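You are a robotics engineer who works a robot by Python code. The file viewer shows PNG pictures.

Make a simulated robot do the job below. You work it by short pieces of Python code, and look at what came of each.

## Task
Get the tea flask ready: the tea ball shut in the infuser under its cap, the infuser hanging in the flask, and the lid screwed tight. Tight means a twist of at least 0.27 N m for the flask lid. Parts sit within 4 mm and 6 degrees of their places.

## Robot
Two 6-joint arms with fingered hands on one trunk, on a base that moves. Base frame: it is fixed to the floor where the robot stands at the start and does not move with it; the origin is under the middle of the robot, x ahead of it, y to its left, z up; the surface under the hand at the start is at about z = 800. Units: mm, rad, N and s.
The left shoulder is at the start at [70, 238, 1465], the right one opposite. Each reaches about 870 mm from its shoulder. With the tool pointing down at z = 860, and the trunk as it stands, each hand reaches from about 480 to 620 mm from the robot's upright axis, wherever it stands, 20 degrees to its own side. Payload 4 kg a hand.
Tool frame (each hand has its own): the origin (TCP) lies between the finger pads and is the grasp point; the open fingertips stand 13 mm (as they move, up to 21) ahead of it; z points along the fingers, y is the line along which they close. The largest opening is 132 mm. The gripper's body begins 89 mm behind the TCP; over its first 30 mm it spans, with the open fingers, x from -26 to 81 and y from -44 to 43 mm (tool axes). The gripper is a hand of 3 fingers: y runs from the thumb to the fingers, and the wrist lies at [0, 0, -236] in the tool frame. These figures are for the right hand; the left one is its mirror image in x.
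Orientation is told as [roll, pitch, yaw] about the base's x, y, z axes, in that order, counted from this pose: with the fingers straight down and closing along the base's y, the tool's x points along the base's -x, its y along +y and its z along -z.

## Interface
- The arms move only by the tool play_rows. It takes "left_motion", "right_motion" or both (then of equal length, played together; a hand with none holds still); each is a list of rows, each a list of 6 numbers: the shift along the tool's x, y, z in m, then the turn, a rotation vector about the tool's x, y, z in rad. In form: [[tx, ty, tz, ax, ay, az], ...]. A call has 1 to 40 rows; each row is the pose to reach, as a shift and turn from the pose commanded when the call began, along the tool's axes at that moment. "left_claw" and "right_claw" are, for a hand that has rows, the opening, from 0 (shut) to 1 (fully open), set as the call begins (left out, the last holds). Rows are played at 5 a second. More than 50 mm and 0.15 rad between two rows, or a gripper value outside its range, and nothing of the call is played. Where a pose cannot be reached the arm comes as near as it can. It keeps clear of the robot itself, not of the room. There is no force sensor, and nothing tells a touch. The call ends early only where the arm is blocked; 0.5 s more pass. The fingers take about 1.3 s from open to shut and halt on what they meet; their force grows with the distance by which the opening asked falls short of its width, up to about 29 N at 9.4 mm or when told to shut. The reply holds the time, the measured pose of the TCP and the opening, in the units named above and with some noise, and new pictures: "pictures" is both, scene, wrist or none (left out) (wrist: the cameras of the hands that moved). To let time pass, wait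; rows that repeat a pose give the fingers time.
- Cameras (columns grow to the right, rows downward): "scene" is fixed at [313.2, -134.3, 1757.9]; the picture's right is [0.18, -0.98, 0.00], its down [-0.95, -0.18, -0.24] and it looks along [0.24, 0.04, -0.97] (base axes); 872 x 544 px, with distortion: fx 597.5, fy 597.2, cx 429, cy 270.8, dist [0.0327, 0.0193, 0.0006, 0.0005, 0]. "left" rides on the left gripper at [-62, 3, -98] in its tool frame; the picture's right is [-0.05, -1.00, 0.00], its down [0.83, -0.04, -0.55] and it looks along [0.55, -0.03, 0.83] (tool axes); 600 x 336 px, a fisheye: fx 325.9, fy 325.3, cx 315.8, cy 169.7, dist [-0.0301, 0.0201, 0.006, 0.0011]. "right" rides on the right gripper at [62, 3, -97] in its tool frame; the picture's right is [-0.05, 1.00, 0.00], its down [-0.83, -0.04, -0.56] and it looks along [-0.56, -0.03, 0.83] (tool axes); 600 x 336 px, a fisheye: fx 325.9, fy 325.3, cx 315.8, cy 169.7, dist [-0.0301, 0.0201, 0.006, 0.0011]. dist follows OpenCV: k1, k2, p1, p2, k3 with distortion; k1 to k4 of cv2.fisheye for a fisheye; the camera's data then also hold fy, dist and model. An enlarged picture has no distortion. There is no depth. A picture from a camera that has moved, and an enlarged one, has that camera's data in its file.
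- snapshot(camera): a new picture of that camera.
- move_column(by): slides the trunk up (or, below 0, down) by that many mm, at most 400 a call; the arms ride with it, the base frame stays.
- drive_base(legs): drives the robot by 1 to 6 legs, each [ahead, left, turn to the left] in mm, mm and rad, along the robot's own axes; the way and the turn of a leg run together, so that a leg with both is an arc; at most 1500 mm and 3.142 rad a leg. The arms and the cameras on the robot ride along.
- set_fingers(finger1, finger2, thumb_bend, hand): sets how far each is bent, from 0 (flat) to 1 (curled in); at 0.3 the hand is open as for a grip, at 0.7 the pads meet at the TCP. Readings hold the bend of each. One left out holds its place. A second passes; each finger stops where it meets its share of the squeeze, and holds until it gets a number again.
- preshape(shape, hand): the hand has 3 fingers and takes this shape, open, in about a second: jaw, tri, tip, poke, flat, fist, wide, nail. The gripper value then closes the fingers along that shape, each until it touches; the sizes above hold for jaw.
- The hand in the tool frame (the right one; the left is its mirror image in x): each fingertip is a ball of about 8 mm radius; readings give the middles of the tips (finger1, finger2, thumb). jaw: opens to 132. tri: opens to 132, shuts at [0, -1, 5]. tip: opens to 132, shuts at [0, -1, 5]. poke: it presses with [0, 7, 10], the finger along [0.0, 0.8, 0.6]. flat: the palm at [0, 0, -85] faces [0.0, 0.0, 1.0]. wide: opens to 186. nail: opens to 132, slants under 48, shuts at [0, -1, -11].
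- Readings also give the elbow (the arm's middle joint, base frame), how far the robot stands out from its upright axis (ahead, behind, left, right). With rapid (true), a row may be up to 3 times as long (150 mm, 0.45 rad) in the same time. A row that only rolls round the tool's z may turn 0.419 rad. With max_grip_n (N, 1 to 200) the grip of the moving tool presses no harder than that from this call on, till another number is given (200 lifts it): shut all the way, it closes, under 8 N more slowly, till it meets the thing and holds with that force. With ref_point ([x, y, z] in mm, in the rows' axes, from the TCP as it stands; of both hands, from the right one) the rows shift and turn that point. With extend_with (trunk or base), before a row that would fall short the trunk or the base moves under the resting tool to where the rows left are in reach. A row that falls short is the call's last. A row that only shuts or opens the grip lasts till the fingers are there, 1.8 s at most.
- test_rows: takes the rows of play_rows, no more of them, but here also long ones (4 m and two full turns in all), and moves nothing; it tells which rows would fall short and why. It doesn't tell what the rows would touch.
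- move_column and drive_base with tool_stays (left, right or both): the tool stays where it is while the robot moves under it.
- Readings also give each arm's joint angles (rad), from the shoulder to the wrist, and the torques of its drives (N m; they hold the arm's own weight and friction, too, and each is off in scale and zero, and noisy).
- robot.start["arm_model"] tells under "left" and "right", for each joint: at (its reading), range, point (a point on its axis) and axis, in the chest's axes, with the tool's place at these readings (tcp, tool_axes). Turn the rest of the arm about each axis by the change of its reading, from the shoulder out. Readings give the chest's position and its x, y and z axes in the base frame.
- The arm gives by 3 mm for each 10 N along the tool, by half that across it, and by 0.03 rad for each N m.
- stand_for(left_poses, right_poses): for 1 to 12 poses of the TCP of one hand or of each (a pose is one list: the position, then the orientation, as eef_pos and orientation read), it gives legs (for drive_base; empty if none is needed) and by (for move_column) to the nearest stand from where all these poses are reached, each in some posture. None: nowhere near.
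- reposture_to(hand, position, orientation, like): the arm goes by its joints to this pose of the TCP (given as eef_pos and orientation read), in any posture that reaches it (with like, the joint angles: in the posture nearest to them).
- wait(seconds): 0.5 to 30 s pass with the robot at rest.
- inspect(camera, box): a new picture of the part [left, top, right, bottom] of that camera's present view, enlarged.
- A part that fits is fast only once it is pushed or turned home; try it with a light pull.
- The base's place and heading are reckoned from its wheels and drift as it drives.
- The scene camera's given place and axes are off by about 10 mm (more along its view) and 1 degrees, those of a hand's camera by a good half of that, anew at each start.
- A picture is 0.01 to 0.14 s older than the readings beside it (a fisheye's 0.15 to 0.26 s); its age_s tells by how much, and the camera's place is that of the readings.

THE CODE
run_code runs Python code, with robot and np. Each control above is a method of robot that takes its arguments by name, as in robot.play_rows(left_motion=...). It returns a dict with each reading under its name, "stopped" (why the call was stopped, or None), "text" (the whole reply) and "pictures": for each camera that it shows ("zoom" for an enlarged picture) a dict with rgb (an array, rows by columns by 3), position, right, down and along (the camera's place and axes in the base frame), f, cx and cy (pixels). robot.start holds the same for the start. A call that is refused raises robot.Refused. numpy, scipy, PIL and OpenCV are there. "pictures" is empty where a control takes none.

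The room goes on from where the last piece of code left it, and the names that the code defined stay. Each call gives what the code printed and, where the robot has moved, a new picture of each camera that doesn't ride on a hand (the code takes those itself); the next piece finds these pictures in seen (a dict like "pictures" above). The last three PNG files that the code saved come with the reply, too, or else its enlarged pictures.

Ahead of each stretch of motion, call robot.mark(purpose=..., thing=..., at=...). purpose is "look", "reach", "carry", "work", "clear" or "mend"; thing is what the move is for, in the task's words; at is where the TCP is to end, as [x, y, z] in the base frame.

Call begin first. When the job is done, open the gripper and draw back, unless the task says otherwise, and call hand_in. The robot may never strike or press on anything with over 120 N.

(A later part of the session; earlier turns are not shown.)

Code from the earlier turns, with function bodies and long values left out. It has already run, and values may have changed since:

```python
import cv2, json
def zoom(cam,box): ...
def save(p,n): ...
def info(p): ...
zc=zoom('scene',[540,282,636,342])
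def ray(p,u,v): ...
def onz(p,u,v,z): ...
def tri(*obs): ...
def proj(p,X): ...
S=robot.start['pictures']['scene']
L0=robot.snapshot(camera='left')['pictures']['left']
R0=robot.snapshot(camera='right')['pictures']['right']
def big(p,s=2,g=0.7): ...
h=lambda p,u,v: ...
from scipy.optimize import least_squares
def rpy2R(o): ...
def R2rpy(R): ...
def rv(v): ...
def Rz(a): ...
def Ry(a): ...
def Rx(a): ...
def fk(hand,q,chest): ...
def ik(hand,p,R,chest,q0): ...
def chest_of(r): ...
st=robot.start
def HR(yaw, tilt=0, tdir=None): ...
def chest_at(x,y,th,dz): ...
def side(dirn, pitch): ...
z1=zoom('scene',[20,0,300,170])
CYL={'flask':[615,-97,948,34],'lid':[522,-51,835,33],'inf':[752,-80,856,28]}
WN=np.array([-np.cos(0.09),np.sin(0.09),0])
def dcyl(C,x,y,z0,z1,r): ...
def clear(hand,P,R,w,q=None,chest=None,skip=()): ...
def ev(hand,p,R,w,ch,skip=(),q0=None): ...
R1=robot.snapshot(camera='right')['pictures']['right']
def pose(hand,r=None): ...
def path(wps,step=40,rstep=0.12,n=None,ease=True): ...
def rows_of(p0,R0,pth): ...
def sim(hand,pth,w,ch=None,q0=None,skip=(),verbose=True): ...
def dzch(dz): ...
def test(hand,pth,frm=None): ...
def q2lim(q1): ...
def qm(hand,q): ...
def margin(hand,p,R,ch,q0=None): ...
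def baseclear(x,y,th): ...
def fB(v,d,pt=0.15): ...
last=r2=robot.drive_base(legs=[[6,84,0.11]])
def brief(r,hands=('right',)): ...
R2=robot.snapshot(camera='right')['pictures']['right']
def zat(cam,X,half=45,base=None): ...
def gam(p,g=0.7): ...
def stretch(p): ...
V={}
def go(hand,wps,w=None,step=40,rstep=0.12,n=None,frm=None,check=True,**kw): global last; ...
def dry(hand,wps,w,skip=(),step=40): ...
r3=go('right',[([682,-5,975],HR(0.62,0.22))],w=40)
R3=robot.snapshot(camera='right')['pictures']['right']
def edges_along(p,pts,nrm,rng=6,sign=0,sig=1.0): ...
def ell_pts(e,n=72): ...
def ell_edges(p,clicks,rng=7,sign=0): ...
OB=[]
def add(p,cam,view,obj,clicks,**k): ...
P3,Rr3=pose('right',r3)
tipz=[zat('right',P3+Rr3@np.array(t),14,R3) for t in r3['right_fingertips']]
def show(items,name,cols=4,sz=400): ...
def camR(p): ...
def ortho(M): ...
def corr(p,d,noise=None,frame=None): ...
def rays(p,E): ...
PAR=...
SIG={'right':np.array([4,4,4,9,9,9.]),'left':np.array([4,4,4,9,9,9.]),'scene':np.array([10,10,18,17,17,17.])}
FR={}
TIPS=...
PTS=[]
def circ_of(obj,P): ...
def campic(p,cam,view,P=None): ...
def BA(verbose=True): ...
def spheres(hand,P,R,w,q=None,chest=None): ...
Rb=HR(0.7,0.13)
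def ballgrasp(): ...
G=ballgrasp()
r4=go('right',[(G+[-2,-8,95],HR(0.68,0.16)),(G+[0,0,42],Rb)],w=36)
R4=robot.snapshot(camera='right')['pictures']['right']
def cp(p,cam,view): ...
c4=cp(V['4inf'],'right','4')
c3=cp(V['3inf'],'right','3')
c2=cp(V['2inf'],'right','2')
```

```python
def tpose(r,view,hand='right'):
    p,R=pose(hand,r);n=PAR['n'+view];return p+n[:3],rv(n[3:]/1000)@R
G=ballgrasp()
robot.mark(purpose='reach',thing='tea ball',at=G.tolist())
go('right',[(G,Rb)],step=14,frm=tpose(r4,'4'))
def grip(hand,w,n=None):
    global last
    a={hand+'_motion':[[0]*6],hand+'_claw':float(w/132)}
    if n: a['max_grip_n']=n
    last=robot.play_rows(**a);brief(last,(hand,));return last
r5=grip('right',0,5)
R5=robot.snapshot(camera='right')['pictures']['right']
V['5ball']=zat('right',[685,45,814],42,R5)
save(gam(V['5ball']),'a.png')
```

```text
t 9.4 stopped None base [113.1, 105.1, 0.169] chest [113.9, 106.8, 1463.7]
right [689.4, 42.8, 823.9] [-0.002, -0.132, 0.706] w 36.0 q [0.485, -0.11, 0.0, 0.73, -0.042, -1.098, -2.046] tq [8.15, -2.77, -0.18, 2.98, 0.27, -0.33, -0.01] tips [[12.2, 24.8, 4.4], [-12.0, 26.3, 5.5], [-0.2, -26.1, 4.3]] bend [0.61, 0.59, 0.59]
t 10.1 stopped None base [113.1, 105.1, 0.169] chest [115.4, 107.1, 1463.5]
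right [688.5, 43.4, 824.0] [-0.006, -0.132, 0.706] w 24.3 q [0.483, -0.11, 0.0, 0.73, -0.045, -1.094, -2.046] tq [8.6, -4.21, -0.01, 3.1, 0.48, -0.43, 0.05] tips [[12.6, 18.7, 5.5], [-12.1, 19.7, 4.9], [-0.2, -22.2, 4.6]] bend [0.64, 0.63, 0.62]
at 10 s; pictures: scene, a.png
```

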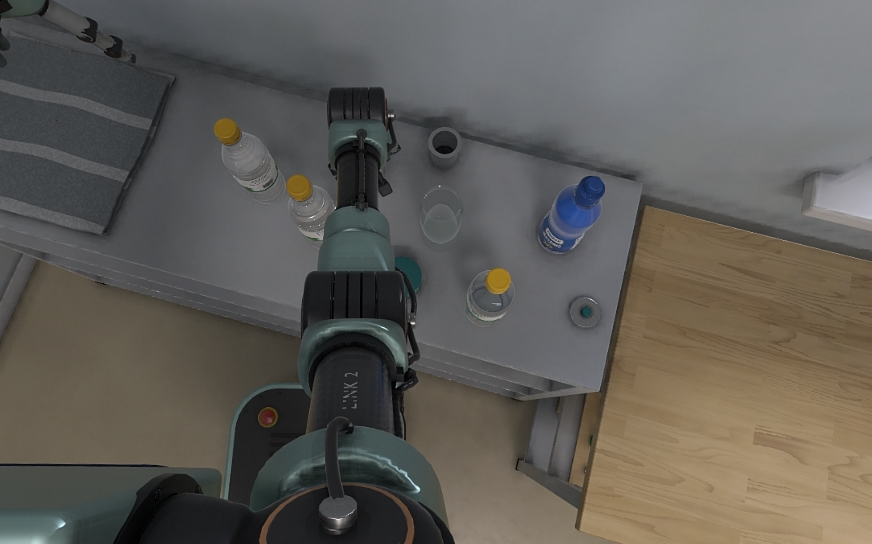

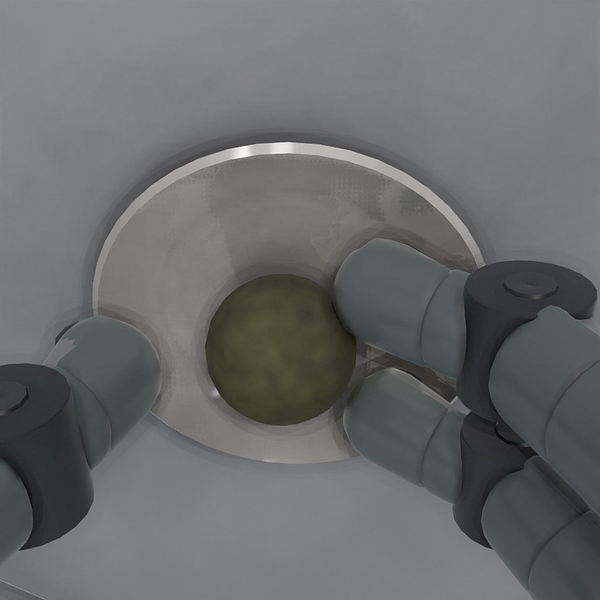

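```python
def fit_sphere(c,E,r,x0):
    o,D=rays(c,E);return least_squares(lambda x:np.linalg.norm(np.cross(x-o,D),axis=1)-r,x0,loss='soft_l1',f_scale=0.1).x
def fit_circle(c,E,r,x0,z=None):
    o,D=rays(c,E)
    def f(x):
        zz=x[2] if z is None else z;rr=r if r else x[2]
        X=o+D*((zz-o[2])/D[:,2])[:,None];return np.hypot(X[:,0]-x[0],X[:,1]-x[1])-rr
    s=least_squares(f,x0,loss='soft_l1',f_scale=0.1);return s.x.round(2),round(float(np.median(np.abs(s.fun))),2)
c5=corr(V['5ball'],PAR['right'])
Eb=ell_edges(V['5ball'],[(206,350),(280,274),(356,355),(280,425),(228,296),(333,403)],rng=4)
Ed=ell_edges(V['5ball'],[(93,295),(280,142),(478,255),(290,463),(150,197),(400,172),(190,438)],rng=4)
b=fit_sphere(c5,Eb,12.1,[685,45,814]);d=fit_circle(c5,Ed,32.4,[685,45,809]);print(b,d)
p,R=pose('right');print('ball in tool',R.T@(b-p))
for t in last['right_fingertips']:
    X=p+R@np.array(t);print(X.round(1),'to ball',np.linalg.norm(X-b).round(1),'r from dish',np.hypot(*(X-d[0])[:2]).round(1),'above rim',(X[2]-d[0][2]).round(1))
show([(V['5ball'],np.vstack([Eb,Ed]))],'a.png',1,600)
```

```text
[685.23167174  44.26220649 816.2818338 ] (array([684.32,  45.19, 810.74]), 0.28)
ball in tool [2.92675429 2.82091637 7.38051483]
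[667.4  50.  816.8] to ball 18.7 r from dish 17.5 above rim 6.0
[685.4  66.6 820.6] to ball 22.7 r from dish 21.4 above rim 9.9
[703.5  27.  819.6] to ball 25.4 r from dish 26.5 above rim 8.9
at 10 s; pictures: a.png
```

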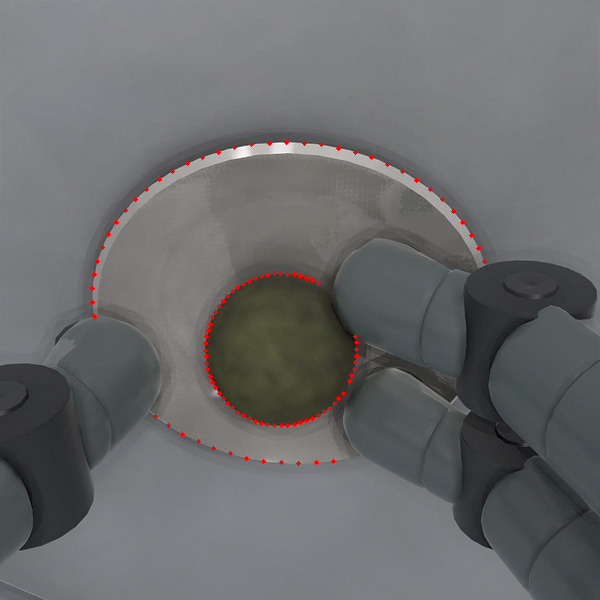

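```python
def nudge(hand,d,w=None,nrows=1,rot=None,**kw):
    global last
    p,R=pose(hand);v=R.T@np.array(d,float)/1000;a_=np.zeros(3) if rot is None else R.T@np.array(rot,float)
    a={hand+'_motion':[[*(v*(i+1)/nrows).tolist(),*(a_*(i+1)/nrows).tolist()] for i in range(nrows)]}
    if w is not None: a[hand+'_claw']=float(w/132)
    last=robot.play_rows(**a,**kw);brief(last,(hand,));return last
robot.mark(purpose='reach',thing='tea ball',at=[686,44,825])
r6=nudge('right',np.array([0,0,3.6])+R@[1,0,0],w=0,nrows=2,max_grip_n=6)
V['6ball']=zat('right',[685,45,814],42)
save(gam(V['6ball']),'a.png')
```

```text
t 11.0 stopped None base [113.1, 105.2, 0.169] chest [115.9, 107.4, 1463.4]
right [684.5, 43.2, 824.4] [0.002, -0.13, 0.706] w 17.4 q [0.468, -0.112, 0.0, 0.759, -0.042, -1.114, -2.049] tq [13.35, -3.05, -0.25, 5.02, 0.11, 0.0, 0.02] tips [[12.4, 7.7, 5.1], [-12.4, 10.4, 4.0], [0.2, -23.3, 4.1]] bend [0.7, 0.69, 0.6]
at 11 s; pictures: scene, a.png
```

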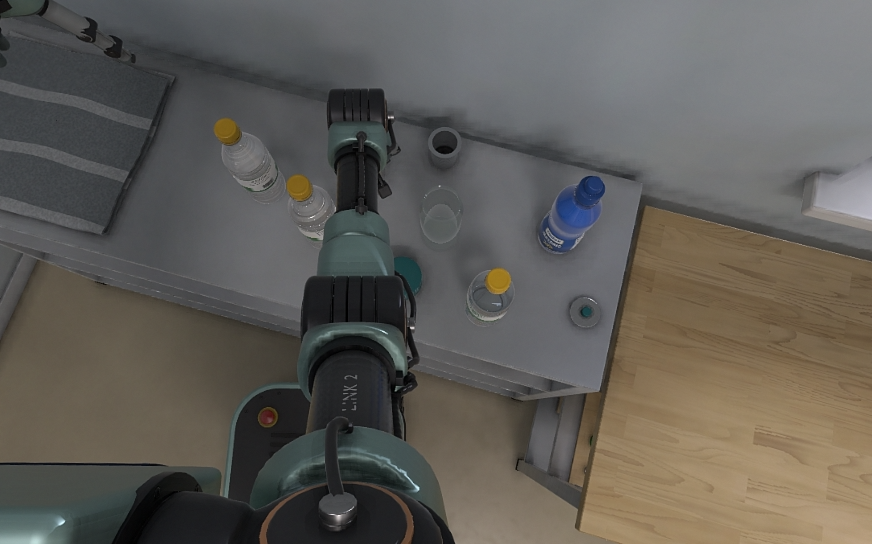

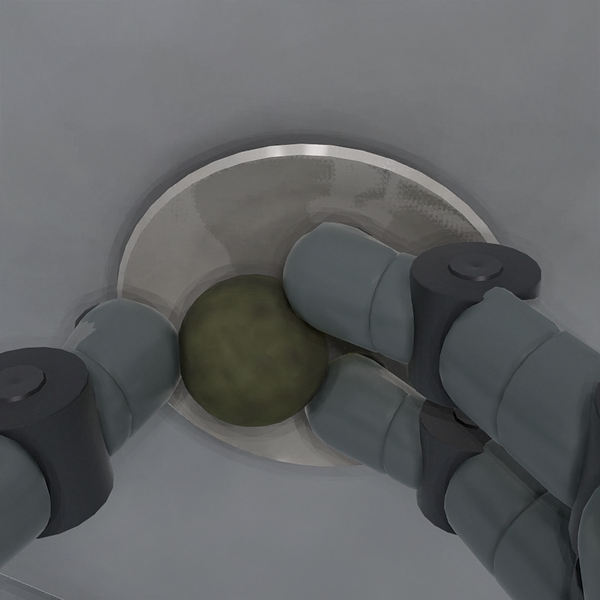

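```python
robot.mark(purpose='carry',thing='tea ball',at=[686,43,850])
r7=nudge('right',[1,0,26],nrows=3)
R7=robot.snapshot(camera='right')['pictures']['right']
p,R=pose('right')
V['7ball']=zat('right',p+R@[0,-4,12],36,R7)
save(gam(V['7ball']),'a.png');save(big(R7),'b.png')
```

```text
t 12.2 stopped None base [113.1, 105.1, 0.169] chest [115.1, 108.6, 1465.5]
right [684.8, 43.3, 849.6] [0.002, -0.13, 0.706] w 14.5 q [0.421, -0.119, 0.0, 0.92, -0.049, -1.229, -2.054] tq [13.49, -3.19, -0.11, 5.39, 0.07, 0.12, 0.05] tips [[12.0, 5.4, 5.1], [-12.4, 10.4, 4.0], [0.4, -21.7, 4.2]] bend [0.71, 0.69, 0.61]
at 12 s; pictures: scene, a.png, b.png
```

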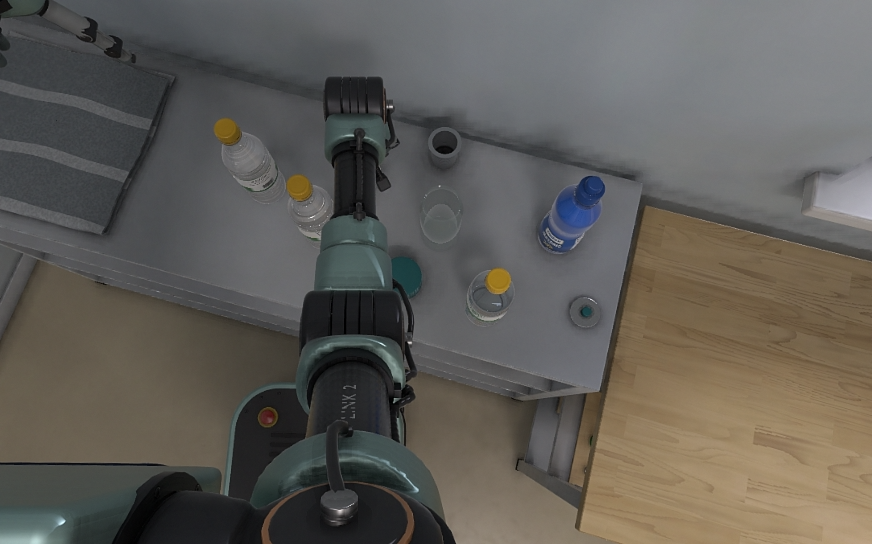

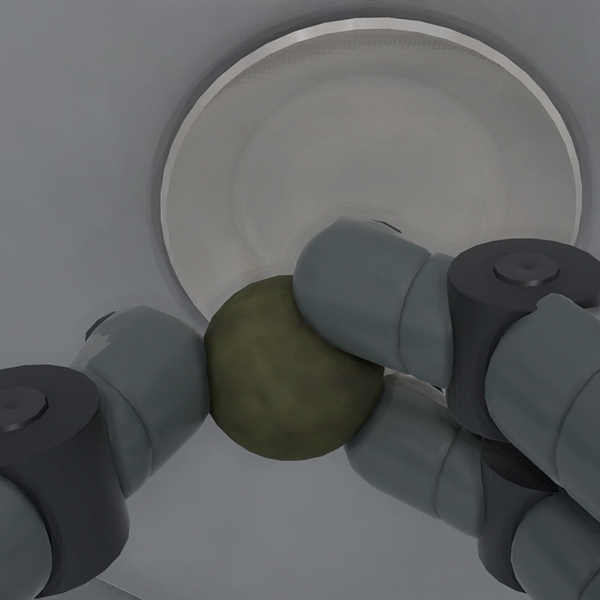

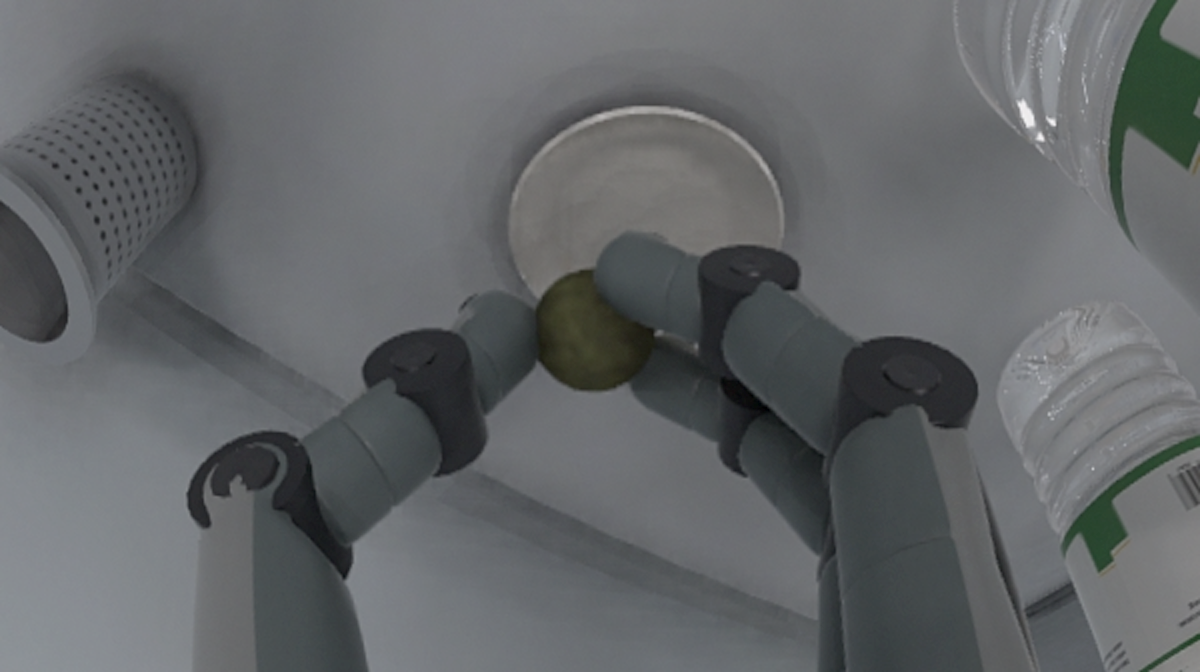

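```python
c7=corr(V['7ball'],PAR['right'])
Eb=ell_edges(V['7ball'],[(222,305),(285,275),(218,425),(295,460),(345,442),(383,385),(203,365)],rng=3)
b=fit_sphere(c7,Eb,12.1,p+R@[0,-4,10]);bt=R.T@(b-p);print('ball in tool',bt)
for t in last['right_fingertips']: print(np.linalg.norm(np.array(t)-bt).round(1))
Ri=HR(-0.1,0.2)
Gi=PAR['inf'][:3]+[0,0,13.5]-Ri@bt;print(Gi)
wp=[([705,10,900],HR(0.4,0.17)),(Gi+[-6,12,28],HR(0.0,0.2)),(Gi+[0,0,12],Ri)]
dry('right',wp+[(Gi,Ri)],20,step=30)
z=zat('right',p+R@[0,-4,12],36,R7);save(gam(z),'a.png')
```

```text
ball in tool [-0.18869428 -4.59904187  6.16772398]
15.8
19.5
17.2
[741.4659118  -76.8049318  876.08874104]
0 [687  40 858] [ 0.42 -0.11  0.93 -0.04 -1.24 -2.02] err 0.0 [('b2', 34), ('flask', 40)]
1 [692  33 875] [ 0.4  -0.1   1.02 -0.04 -1.29 -1.95] err 0.0 [('b2', 41), ('flask', 41)]
2 [699  21 893] [ 0.39 -0.09  1.1  -0.03 -1.34 -1.86] err 0.0 [('flask', 45), ('b2', 53)]
3 [706   8 900] [ 0.38 -0.06  1.13 -0.03 -1.35 -1.77] err 0.0 [('flask', 44), ('wall', 53)]
4 [714 -11 902] [ 0.39 -0.03  1.13 -0.01 -1.34 -1.67] err 0.0 [('flask', 39), ('inf', 42)]
5 [722 -32 903] [ 0.4   0.01  1.12  0.01 -1.33 -1.58] err 0.0 [('inf', 33), ('flask', 34)]
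6 [730 -53 904] [ 0.41  0.04  1.1   0.02 -1.32 -1.49] err 0.0 [('wall', 26), ('flask', 31)]
7 [738 -70 902] [ 0.43  0.07  1.06  0.03 -1.29 -1.4 ] err 0.0 [('wall', 18), ('flask', 29)]
8 [741 -77 885] [ 0.46  0.07  0.96  0.02 -1.23 -1.33] err 0.0 [('inf', 12), ('wall', 13)]
9 [741 -77 876] [ 0.47  0.07  0.92  0.02 -1.19 -1.33] err 0.0 [('inf', 3), ('flask', 12)]
every row is in reach
at 12 s; pictures: scene, a.png
```

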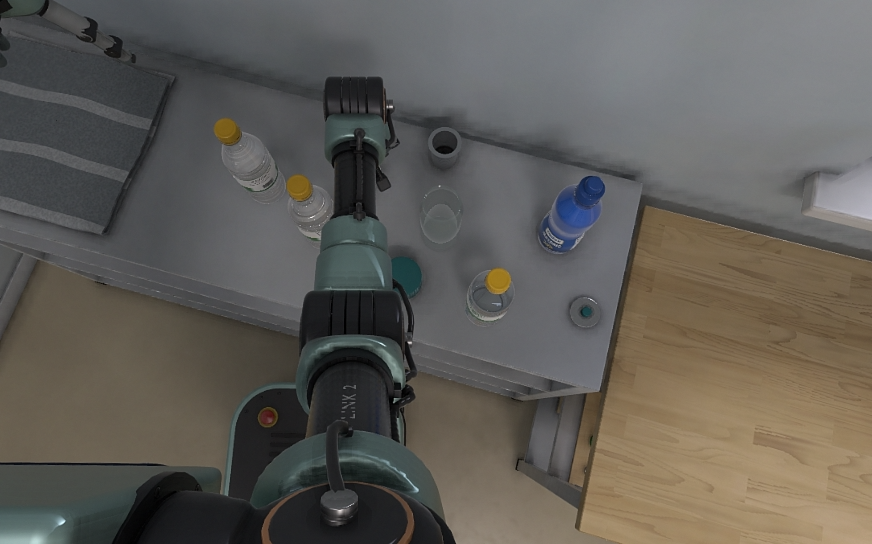

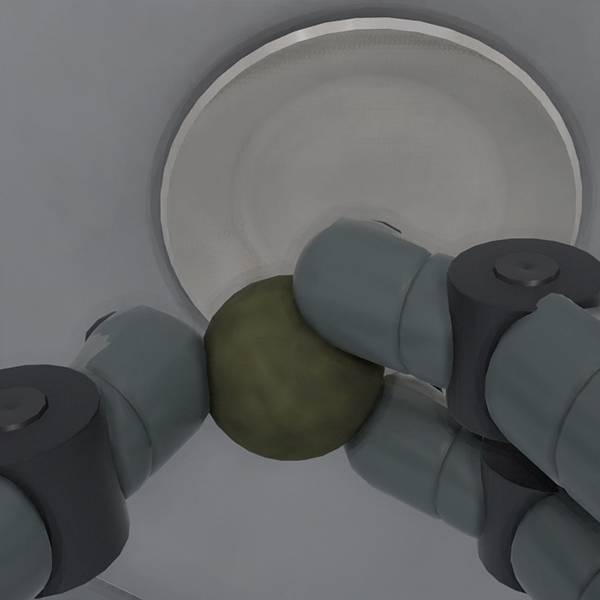

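```python
bt=np.array([-1.5,-4.6,8.3])
Gi=PAR['inf'][:3]+[0,0,17]-Ri@bt
robot.mark(purpose='carry',thing='tea ball',at=Gi.tolist())
r8=go('right',[([705,10,902],HR(0.4,0.17)),(Gi+[-6,12,22],HR(0.0,0.2)),(Gi,Ri)],step=26,rstep=0.1)
print(Gi)
R8=robot.snapshot(camera='right')['pictures']['right']
V['8inf']=zat('right',[742,-81,850],45,R8)
save(gam(V['8inf']),'a.png');save(big(R8),'b.png')
```

```text
t 14.8 stopped None base [113.1, 105.1, 0.169] chest [115.5, 108.2, 1465.5]
right [741.0, -77.2, 882.2] [0.001, -0.197, -0.105] w 14.8 q [0.443, 0.07, 0.0, 0.988, 0.016, -1.239, -1.325] tq [12.95, 0.33, -0.04, 6.28, 0.06, 0.12, -0.04] tips [[12.0, 6.1, 4.9], [-12.0, 9.1, 5.1], [-0.3, -22.2, 3.2]] bend [0.71, 0.69, 0.61]
[739.7657595  -76.63338463 881.41799727]
at 15 s; pictures: scene, a.png, b.png
```

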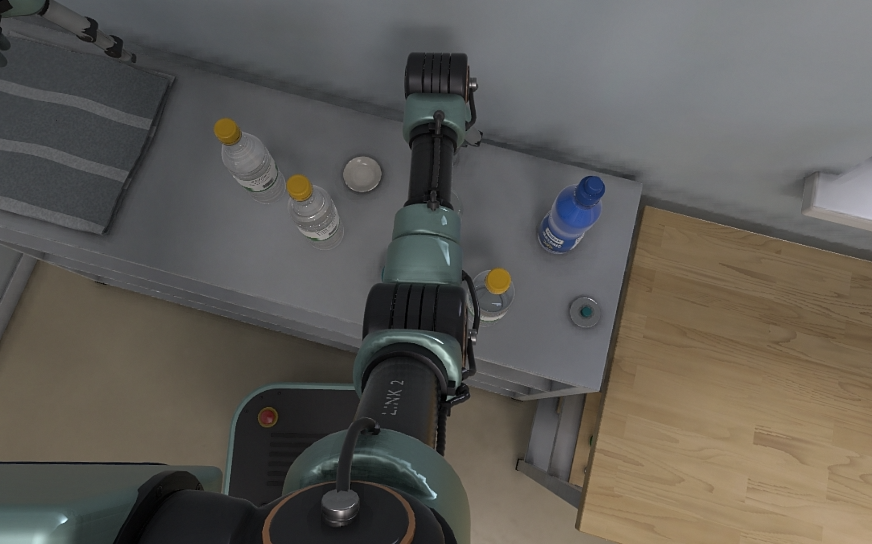

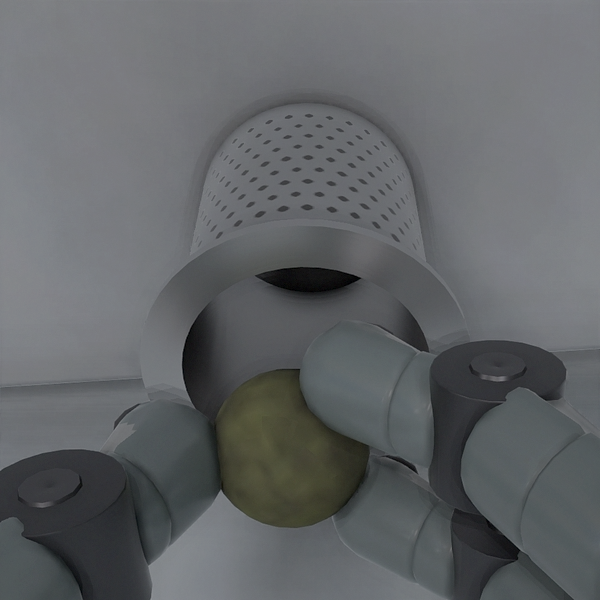

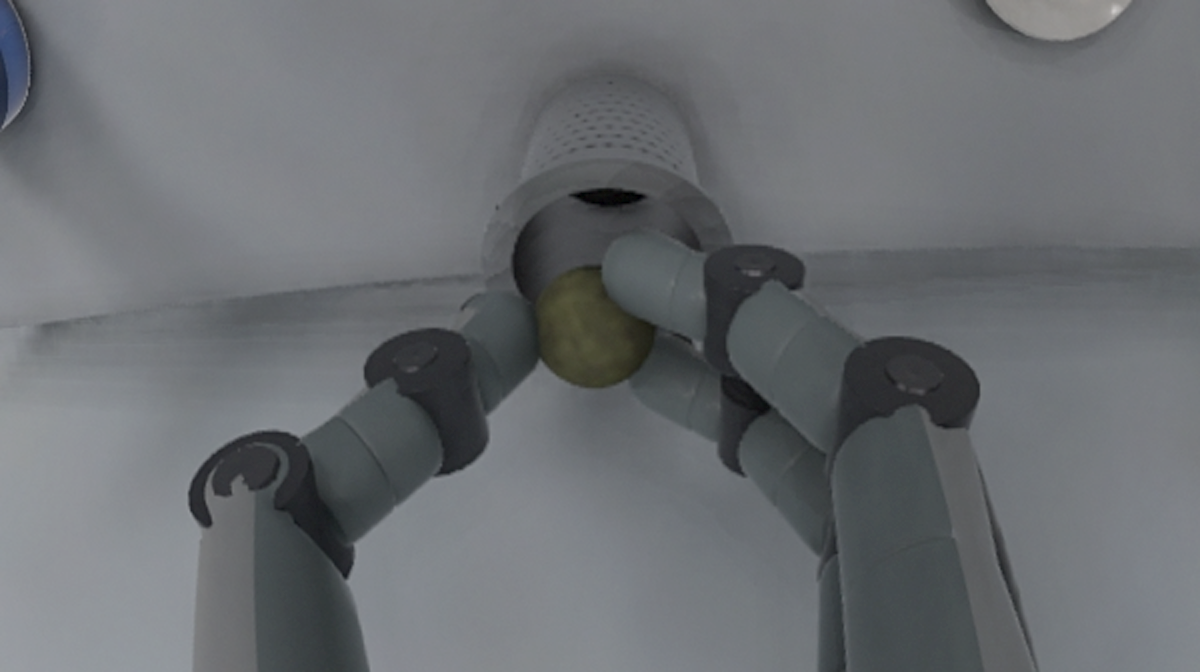

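```python
c8=corr(V['8inf'],PAR['right']);p,R=pose('right')
def circ3(c,r,a0=0,a1=2*np.pi,n=72): t=np.linspace(a0,a1,n);return np.c_[c[0]+r*np.cos(t),c[1]+r*np.sin(t),np.full(n,c[2])]
def model_edges(pic,c,C3,rng=6,sign=0):
    P=proj(c,C3);T=np.gradient(P,axis=0);N=np.c_[T[:,1],-T[:,0]];N/=np.linalg.norm(N,axis=1)[:,None]
    return edges_along(pic,P,N,rng,sign)
Ei=ell_edges(V['8inf'],[(183,360),(305,267),(425,335),(215,300),(395,300),(192,402),(255,275),(360,277)],rng=3)
Ei=Ei[(Ei[:,1]<335)|((Ei[:,0]<200)&(Ei[:,1]<400))];Ei=Ei[~((Ei[:,0]>330)&(Ei[:,1]>325))]
Eb=ell_edges(V['8inf'],[(216,440),(290,369),(235,392),(235,502),(295,527),(345,505),(368,455)],rng=3)
ci=fit_circle(c8,Ei,20.7,[742,-81,857]);b=fit_sphere(c8,Eb,12.1,p+R@bt)
print('infuser',ci,'ball',b,'tool',R.T@(b-p))
show([(V['8inf'],np.vstack([Ei,Eb]))],'a.png',1,600)
```

```text
infuser (array([741.45, -79.65, 856.89]), 0.03) ball [740.88980484 -81.99920147 874.78025118] tool [ 1.06646106 -4.79167025  7.34844931]
at 15 s; pictures: a.png
```

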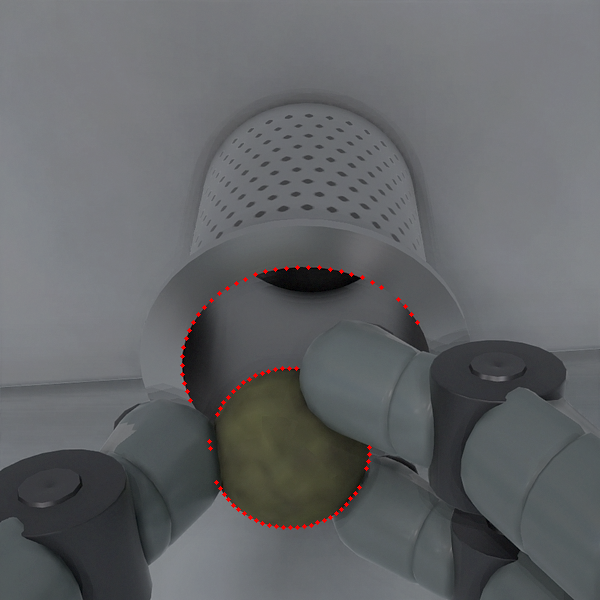

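```python
robot.mark(purpose='carry',thing='tea ball',at=[741,-75,878])
nudge('right',[0,2,-4.5])
robot.mark(purpose='clear',thing='tea ball',at=[741,-75,878])
r9=grip('right',38)
R9=robot.snapshot(camera='right')['pictures']['right']
V['9inf']=zat('right',[742,-81,850],45,R9)
save(gam(V['9inf']),'a.png')
```

```text
t 15.5 stopped None base [113.1, 105.1, 0.169] chest [115.5, 108.3, 1465.5]
right [740.7, -74.1, 878.4] [0.001, -0.197, -0.105] w 14.8 q [0.449, 0.066, 0.0, 0.969, 0.012, -1.222, -1.325] tq [13.39, -0.48, -0.05, 5.66, -0.07, 0.15, 0.0] tips [[12.0, 6.1, 4.9], [-12.0, 9.1, 5.1], [-0.3, -22.2, 3.2]] bend [0.71, 0.69, 0.61]
t 16.6 stopped None base [113.1, 105.1, 0.169] chest [115.3, 108.2, 1465.5]
right [740.4, -74.7, 876.7] [0.001, -0.197, -0.105] w 39.5 q [0.449, 0.065, 0.0, 0.965, 0.01, -1.22, -1.325] tq [13.34, 0.11, -0.05, 6.01, -0.02, 0.1, 0.04] tips [[11.8, 26.0, 4.9], [-12.0, 26.2, 5.1], [0.5, -29.2, 3.7]] bend [0.59, 0.59, 0.57]
at 17 s; pictures: scene, a.png
```

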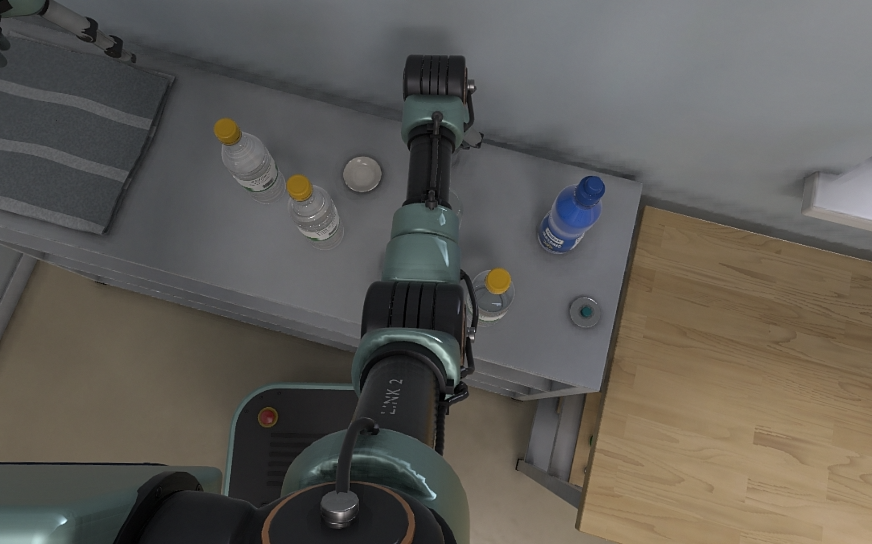

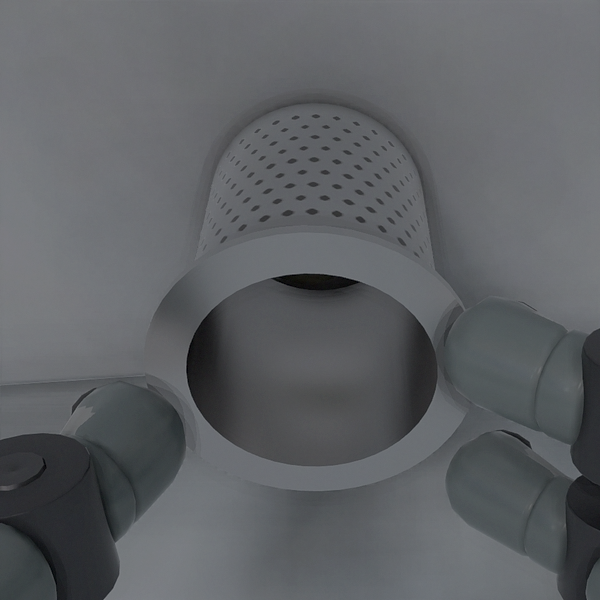

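```python
add(V['9inf'],'right','9','inf_in',[(187,368),(313,273),(437,368),(310,466),(225,300),(400,435)],rng=4)
P2,Rr2=pose('right',r2)
for t,uv in zip(r2['right_fingertips'],[(984,259),(960,355),(270,341)]): TIPS.append((R2,'right',P2+Rr2@np.array(t),((uv[0]-.5)/2,(uv[1]-.5)/2)))
BA()
def onplane(c,u,v,p0,n):
    o,d=ray(c,u,v);return o+d*((np.array(p0)-o)@n)/(d@n)
cs=corr(z1,PAR['scene']);pl0=np.array(st['left_eef_pos'])
for uv,dy in[((367,352),12),((415,405),12),((450,406),-12),((462,368),-12),((403,358),-12),((420,322),-12),((500,28),12),((463,38),12),((541,100),-12),((525,30),-12)]:
    print(uv,dy,(onplane(cs,*uv,pl0+[0,dy,0],np.array([0,1.,0]))-pl0).round(0))
save(big(R1),'a.png');save(zoom('scene',[740,130,872,260]),'b.png')
```

```text
2 inf_in rms 0.04 mean -0.01
   2 inf_out rms 0.06 mean -0.02
   2 dish rms 0.06 mean -0.00
   2 ball rms 0.06 mean -0.01
   3 inf_in rms 0.05 mean -0.00
   3 inf_out rms 0.05 mean 0.01
   3 dish rms 0.06 mean 0.04
   3 ball rms 0.05 mean 0.01
   s inf_in rms 0.05 mean 0.02
   s inf_out rms 0.06 mean 0.03
   s dish rms 0.07 mean -0.02
   s ball rms 0.06 mean 0.01
   4 inf_in rms 0.05 mean -0.03
   4 dish rms 0.06 mean -0.04
   4 ball rms 0.05 mean -0.00
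   9 inf_in rms 0.05 mean 0.03
   tip 2.05
   tip 3.07
   tip 1.91
   tip 2.52
   tip 1.6
   tip 3.14
right [ 1.6 -2.1 -4.4  0.6  8.9  3.7] +- [0.6 0.5 0.9 2.5 3.1 3.5]
left [ 0. -0.  0.  0.  0. -0.] +- [4. 4. 4. 9. 9. 9.]
scene [ 1.9 -2.2 -1.8 -8.1 -2.5 -5.9] +- [7.  6.4 4.4 6.6 6.8 4.7]
inf [743.  -78.8 859.   20.6  27.4] +- [0.9 0.7 1.2 0.1 0.1]
dish [685.   47.4 811.7  32.3] +- [0.9 0.9 1.6 0.2]
ball [685.   47.3 816.3  12. ] +- [0.9 1.  1.6 0.1]
n2 [ 0.1  1.7  1.1  3.3 -1.1  1.7] +- [0.6 0.6 0.7 1.6 1.8 1.5]
n3 [ 0.6 -0.8 -0.6 -1.4 -0.1 -1. ] +- [0.5 0.5 0.5 1.6 1.7 1.5]
n4 [-1.1 -0.1  0.9 -0.4 -0.5 -0.7] +- [0.6 0.6 0.6 1.6 1.7 1.5]
n9 [ 0.3 -0.8 -1.4 -0.4  1.2 -0.4] +- [0.6 0.6 0.6 1.9 1.9 2. ]
(367, 352) 12 [-39.  12. 132.]
(415, 405) 12 [-40.  12.  98.]
(450, 406) -12 [-47. -12. 121.]
(462, 368) -12 [-34. -12. 121.]
(403, 358) -12 [-48. -12. 153.]
(420, 322) -12 [-35. -12. 151.]
(500, 28) 12 [ 88.  12. 119.]
(463, 38) 12 [ 71.  12. 137.]
(541, 100) -12 [ 61. -12. 125.]
(525, 30) -12 [ 72. -12. 146.]
at 17 s; pictures: a.png, b.png
```

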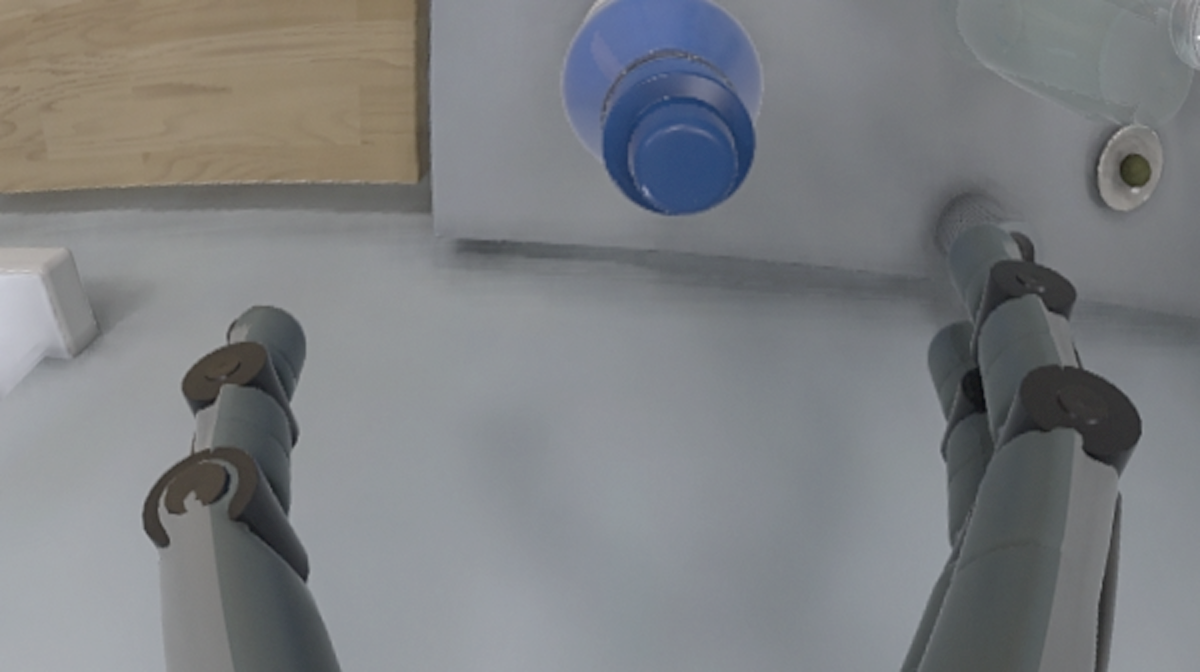

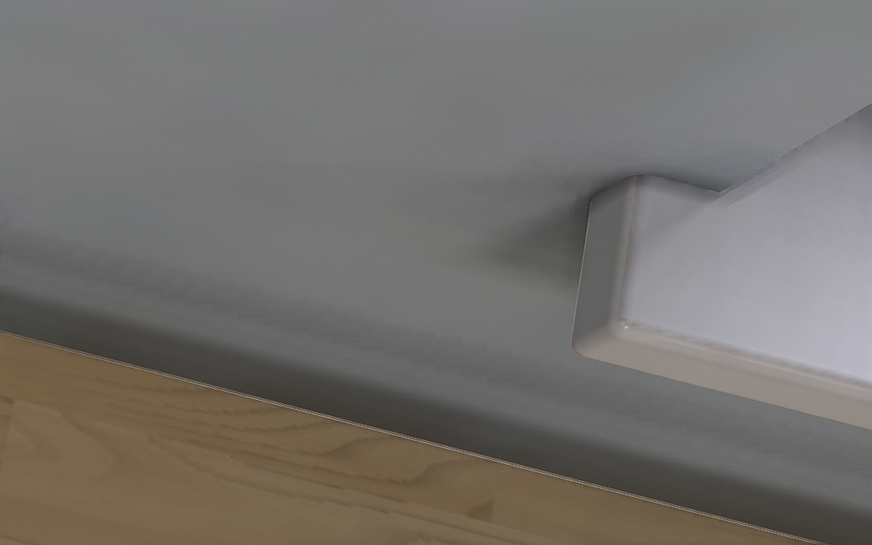

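```python
TIPS=TIPS[:3];BA(False)
zs=zoom('scene',[740,130,872,260])
X,e=tri((corr(zs,PAR['scene']),720,192),(corr(R1,PAR['right']),23.3,178.3));print('wall pt',X,e)
X2,e=tri((corr(S,PAR['scene']),641.7,181.8),(corr(R1,PAR['right']),217.5,117.5));print('shelf corner',X2,e, 'wall behind edge by',-(X-X2)@WN)
def sph_outline(c,X,r):
    d=X-c['position'];d=d/np.linalg.norm(d);a=np.cross(d,[0,0,1.]);a/=np.linalg.norm(a);b=np.cross(d,a);t=np.linspace(0,2*np.pi,40)
    return proj(c,X+r*(np.outer(np.cos(t),a)+np.outer(np.sin(t),b)))
ims=[]
for pic,rr in((R2,r2),(R3,r3),(R7,r7)):
    c=corr(pic,PAR['right']);p,R=pose('right',rr);im=np.ascontiguousarray(big(pic,3))
    for t in rr['right_fingertips']:
        for u,v in sph_outline(c,p+R@np.array(t),8): cv2.circle(im,(int(round(u*3+1)),int(round(v*3+1))),1,(255,0,0),-1)
    ims.append(im[280:700,250:1650])
save(np.vstack(ims),'a.png')
```

```text
right [ 0.9 -3.9 -2.8  0.7  5.5  7. ] +- [0.6 0.6 1.5 2.5 3.3 4. ]
left [-0. -0.  0.  0.  0. -0.] +- [4. 4. 4. 9. 9. 9.]
scene [ 1.8 -1.5  0.4 -8.2 -2.  -1.8] +- [7.  6.4 4.4 6.6 6.8 5.2]
inf [742.9 -80.1 856.5  20.6  27.4] +- [1.2 0.8 1.6 0.1 0.1]
dish [685.5  46.4 809.2  32.3] +- [1.2 1.  1.9 0.2]
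ball [685.4  46.3 813.8  12. ] +- [1.2 1.1 2.  0.1]
n2 [ 0.1  1.8  1.1  3.8 -1.1  1.6] +- [0.7 0.7 0.7 1.6 1.8 1.5]
n3 [ 0.4 -0.8 -0.6 -1.5 -0.  -0.9] +- [0.5 0.6 0.5 1.6 1.7 1.5]
n4 [-1.1 -0.   0.8 -0.3 -0.5 -0.6] +- [0.6 0.6 0.6 1.6 1.7 1.5]
n9 [ 0.5 -1.  -1.4 -0.5  1.1 -0.5] +- [0.6 0.6 0.6 1.9 1.9 2. ]
wall pt [ 761.7 -655.4  927.8] [1.7, 1.7]
shelf corner [ 739.8 -406.1  841.1] [0.0, 0.0] wall behind edge by 44.21808716802691
at 17 s; pictures: a.png
```

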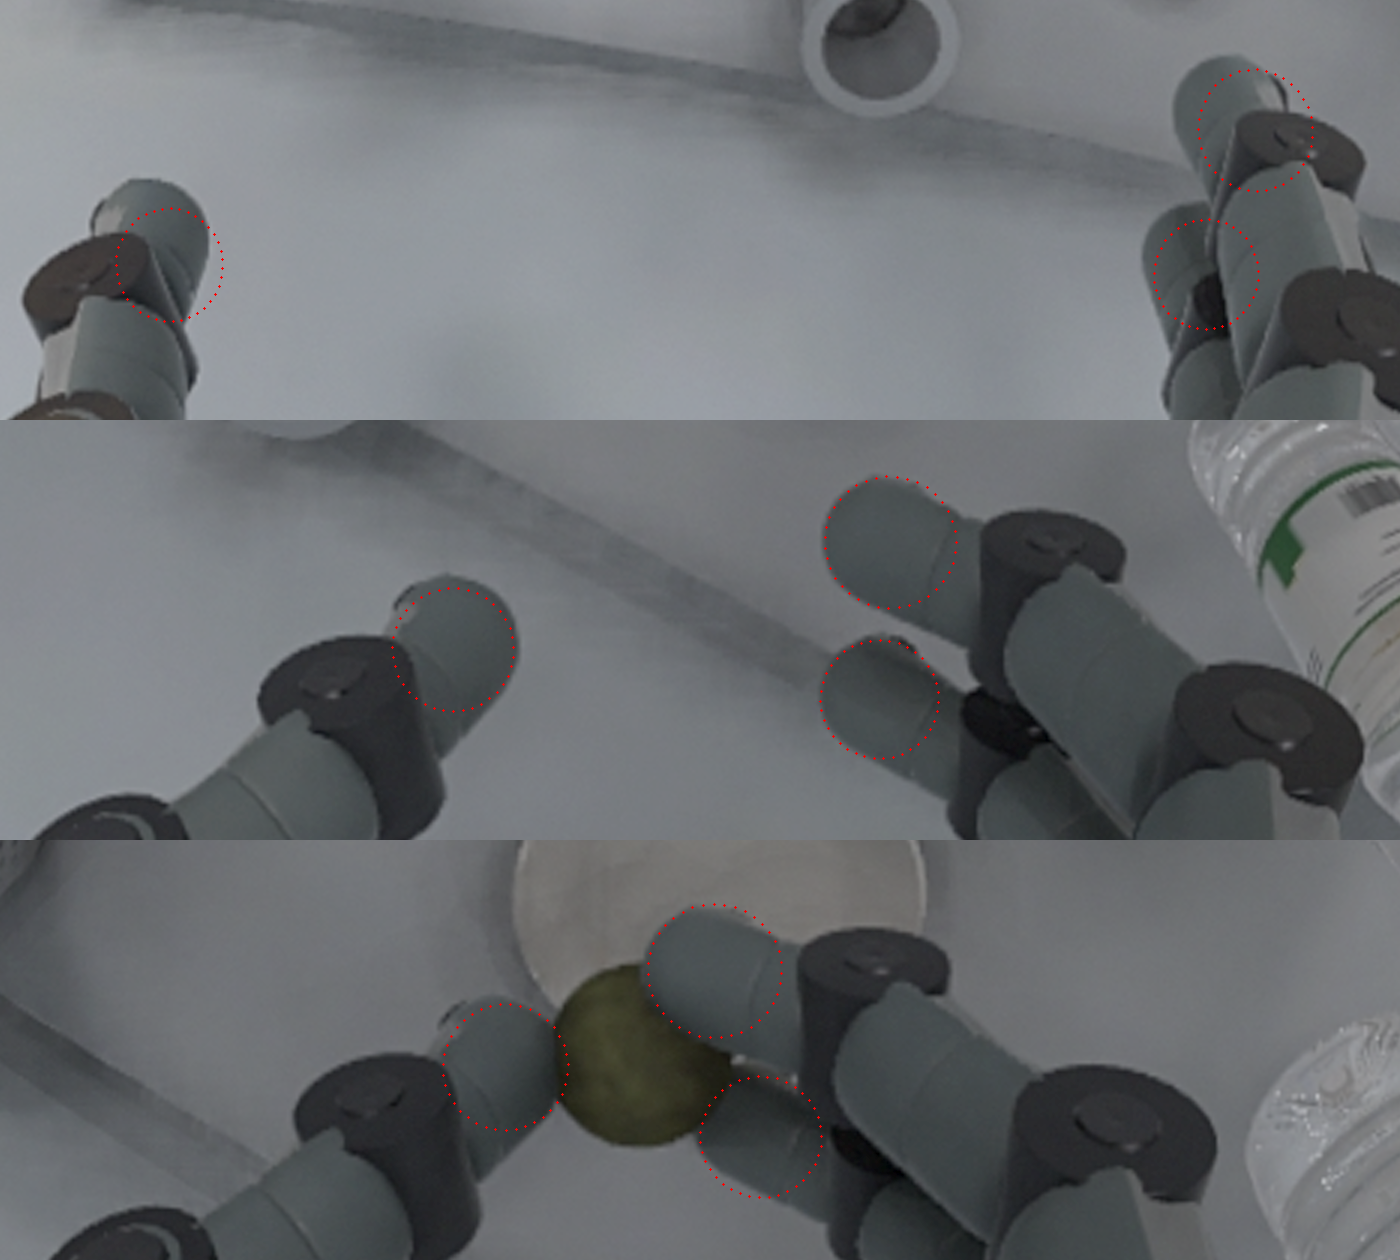

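```python
Ms=[]
for pic,rr in((R0,st),(R3,r3),(R4,r4),(R7,r7),(R8,r8),(R9,r9)):
    p,R=pose('right',rr);Ms.append((R.T@(pic['position']-p),R.T@ortho(camR(pic))));print(Ms[-1][0].round(2),Ms[-1][1][:,2].round(4),Ms[-1][1][:,0].round(4))
MNT={'right':(np.mean([m[0] for m in Ms],0),ortho(np.mean([m[1] for m in Ms],0)))}
p,R=pose('left',st);MNT['left']=(R.T@(L0['position']-p),R.T@ortho(camR(L0)))
def tcp_of(pic,hand='right'):
    t,M=MNT[hand];R=ortho(camR(pic))@M.T;return pic['position']-R@t,R
P2,Rr2=tcp_of(R2);print(P2,r2['right_eef_pos'])
for t,uv in zip(r2['right_fingertips'],[(984,259),(960,355),(270,341)]): TIPS.append((R2,'right',P2+Rr2@np.array(t),((uv[0]-.5)/2,(uv[1]-.5)/2)))
SIG['n2']=np.array([2,2,2,4,4,4.])
BA()
csn=corr(zc,PAR['scene']);print('cap knob',[onz(csn,427,264,z).round(1) for z in(812,818)],onz(csn,410,275,805))
WP=np.array([795.,-81,0])
Rc=HR(0.0,0.08);K=np.array([516,-357,815.])
w1=[([735,-82,935],HR(0,0.2)),([670,-135,1040],HR(0.3,0.2)),([580,-200,1068],HR(0.5,0.22))]
w2=[([530,-310,1050],HR(0.2,0.15)),(K+[0,0,150],Rc),(K+[0,0,50],Rc)]
dry('right',w1+w2+[(K+[0,0,5],Rc)],39)
```

```text
[ 64.09   3.4  -97.21] [-0.5567 -0.0308  0.8302] [-0.0529  0.9986  0.0016]
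[ 61.84   4.63 -98.37] [-0.5558 -0.0283  0.8308] [-0.0507  0.9987  0.0001]
[ 61.66   4.28 -96.06] [-0.5546 -0.0289  0.8316] [-0.0515  0.9987  0.0004]
[ 61.34   4.42 -98.07] [-0.5511 -0.0284  0.8339] [-0.0508  0.9987  0.0005]
[ 62.97   4.44 -97.81] [-0.5547 -0.0299  0.8315] [-0.0527  0.9986  0.0008]
[ 62.11   4.31 -98.97] [-0.5552 -0.0295  0.8312] [-0.0506  0.9987  0.0016]
[ 690.92736224 -155.97093377 1060.02313096] [691.2, -154.0, 1061.8]
   2 inf_in rms 0.03 mean -0.01
   2 inf_out rms 0.05 mean -0.01
   2 dish rms 0.04 mean 0.00
   2 ball rms 0.05 mean -0.00
   3 inf_in rms 0.05 mean -0.01
   3 inf_out rms 0.05 mean 0.01
   3 dish rms 0.06 mean 0.04
   3 ball rms 0.05 mean 0.01
   s inf_in rms 0.05 mean 0.01
   s inf_out rms 0.06 mean 0.01
   s dish rms 0.06 mean 0.01
   s ball rms 0.05 mean 0.01
   4 inf_in rms 0.05 mean -0.01
   4 dish rms 0.07 mean -0.05
   4 ball rms 0.06 mean -0.01
   9 inf_in rms 0.04 mean 0.02
   tip 1.18
   tip 1.77
   tip 1.11
   tip 1.52
   tip 0.89
   tip 1.96
right [ 1.5 -2.7 -2.8  1.7  3.6  4.7] +- [0.6 0.5 0.9 2.7 3.6 3.8]
left [-0.  0.  0. -0.  0. -0.] +- [4. 4. 4. 9. 9. 9.]
scene [ 0.6 -1.2 -0.  -6.7 -1.3 -3.9] +- [7.1 6.4 5.8 6.6 6.8 5.2]
inf [743.6 -79.  857.8  20.7  27.4] +- [1.1 0.7 1.3 0.1 0.2]
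dish [686.   47.2 810.3  32.2] +- [1.  1.  1.8 0.2]
ball [686.   47.2 815.   12. ] +- [1.  1.  1.9 0.1]
n2 [-0.2  3.   2.3  3.5 -1.7  1.2] +- [1.1 1.1 1.3 2.6 3.1 2.2]
n3 [ 0.5 -0.4 -0.4 -0.7 -0.1 -0.3] +- [0.6 0.6 0.6 1.6 1.7 1.6]
n4 [-0.8  0.1  1.   0.5 -0.2 -0.2] +- [0.6 0.6 0.6 1.7 1.7 1.6]
n9 [ 0.4 -0.2 -1.   0.1  0.7 -0.1] +- [0.6 0.6 0.6 1.9 1.9 2. ]
cap knob [array([ 519.6, -352.1,  812. ]), array([ 518.3, -350.7,  818. ])] [ 518.62561787 -350.97000608  805.        ]
0 [740 -76 890] [ 0.45  0.07  0.99  0.02 -1.25 -1.35] err 0.0 [('inf', 18), ('flask', 20)]
1 [738 -79 918] [ 0.42  0.09  1.13  0.05 -1.35 -1.4 ] err 0.0 [('wall', 27), ('flask', 42)]
2 [730 -87 954] [ 0.38  0.12  1.3   0.1  -1.48 -1.48] err 0.0 [('wall', 34), ('flask', 75)]
3 [716 -99 986] [ 0.33  0.17  1.46  0.16 -1.59 -1.55] err 0.0 [('wall', 47), ('flask', 64)]
4 [ 697 -114 1015] [ 0.28  0.24  1.61  0.25 -1.69 -1.59] err 0.0 [('flask', 64), ('wall', 65)]
5 [ 674 -132 1038] [ 0.22  0.34  1.74  0.37 -1.75 -1.62] err 0.0 [('flask', 75), ('wall', 87)]
6 [ 645 -151 1052] [ 0.13  0.47  1.87  0.52 -1.76 -1.61] err 0.0 [('blue', 79), ('flask', 88)]
7 [ 614 -171 1062] [ 0.01  0.65  1.99  0.7  -1.69 -1.56] err 0.0 [('blue', 68), ('b3', 90)]
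8 [ 586 -194 1068] [-0.16  0.91  2.07  0.9  -1.51 -1.49] err 0.0 [('blue', 59), ('b3', 62)]
9 [ 565 -225 1067] [-0.37  1.26  2.1   1.07 -1.21 -1.31] err 0.0 [('b3', 47), ('blue', 50)]
10 [ 549 -258 1063] [-0.72  1.8   2.08  1.28 -0.69 -1.04] err 26.0 [('b3', 47), ('blue', 52)]
11 [ 536 -293 1056] [-0.77  1.8   2.05  1.33 -0.66 -1.03] err 55.3 [('b3', 62), ('blue', 68)]
12 [ 526 -324 1040] [-0.84  1.8   1.99  1.36 -0.61 -1.  ] err 64.5 [('blue', 71), ('b3', 76)]
13 [ 519 -345 1009] [-0.94  1.8   1.88  1.38 -0.53 -0.99] err 43.4 [('blue', 65), ('b3', 78)]
14 [ 516 -356  974] [-0.91  1.66  1.77  1.33 -0.59 -1.04] err 0.0 [('blue', 64), ('b3', 80)]
15 [ 516 -357  936] [-1.15  2.01  1.68  1.45 -0.21 -0.83] err 70.4 [('blue', 61), ('b3', 69)]
16 [ 516 -357  899] [-1.15  2.1   1.63  1.21 -0.08 -0.51] err 163.2 [('blue', 61), ('b3', 68)]
17 [ 516 -357  861] [-1.15  2.16  1.59  2.83  0.05 -2.07] err 237.5 [('table', 48), ('blue', 61)]
18 [ 516 -357  833] [-1.15  2.19  1.57  2.31  0.1  -1.52] err 287.8 [('table', 20), ('blue', 54)]
19 [ 516 -357  820] [-1.15  2.2   1.56  2.24  0.12 -1.44] err 310.3 [('table', 7), ('blue', 53)]
right hand would fall short: row 11, 12, 13, 14, 15 (row 11: the arm can't take that pose from this posture; short by 27.0 mm and 0.052 rad; another posture of the arm reaches the last pose; with extend_with the robot looks for a place from which the rows are in reach)
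at 17 s; pictures: scene
```

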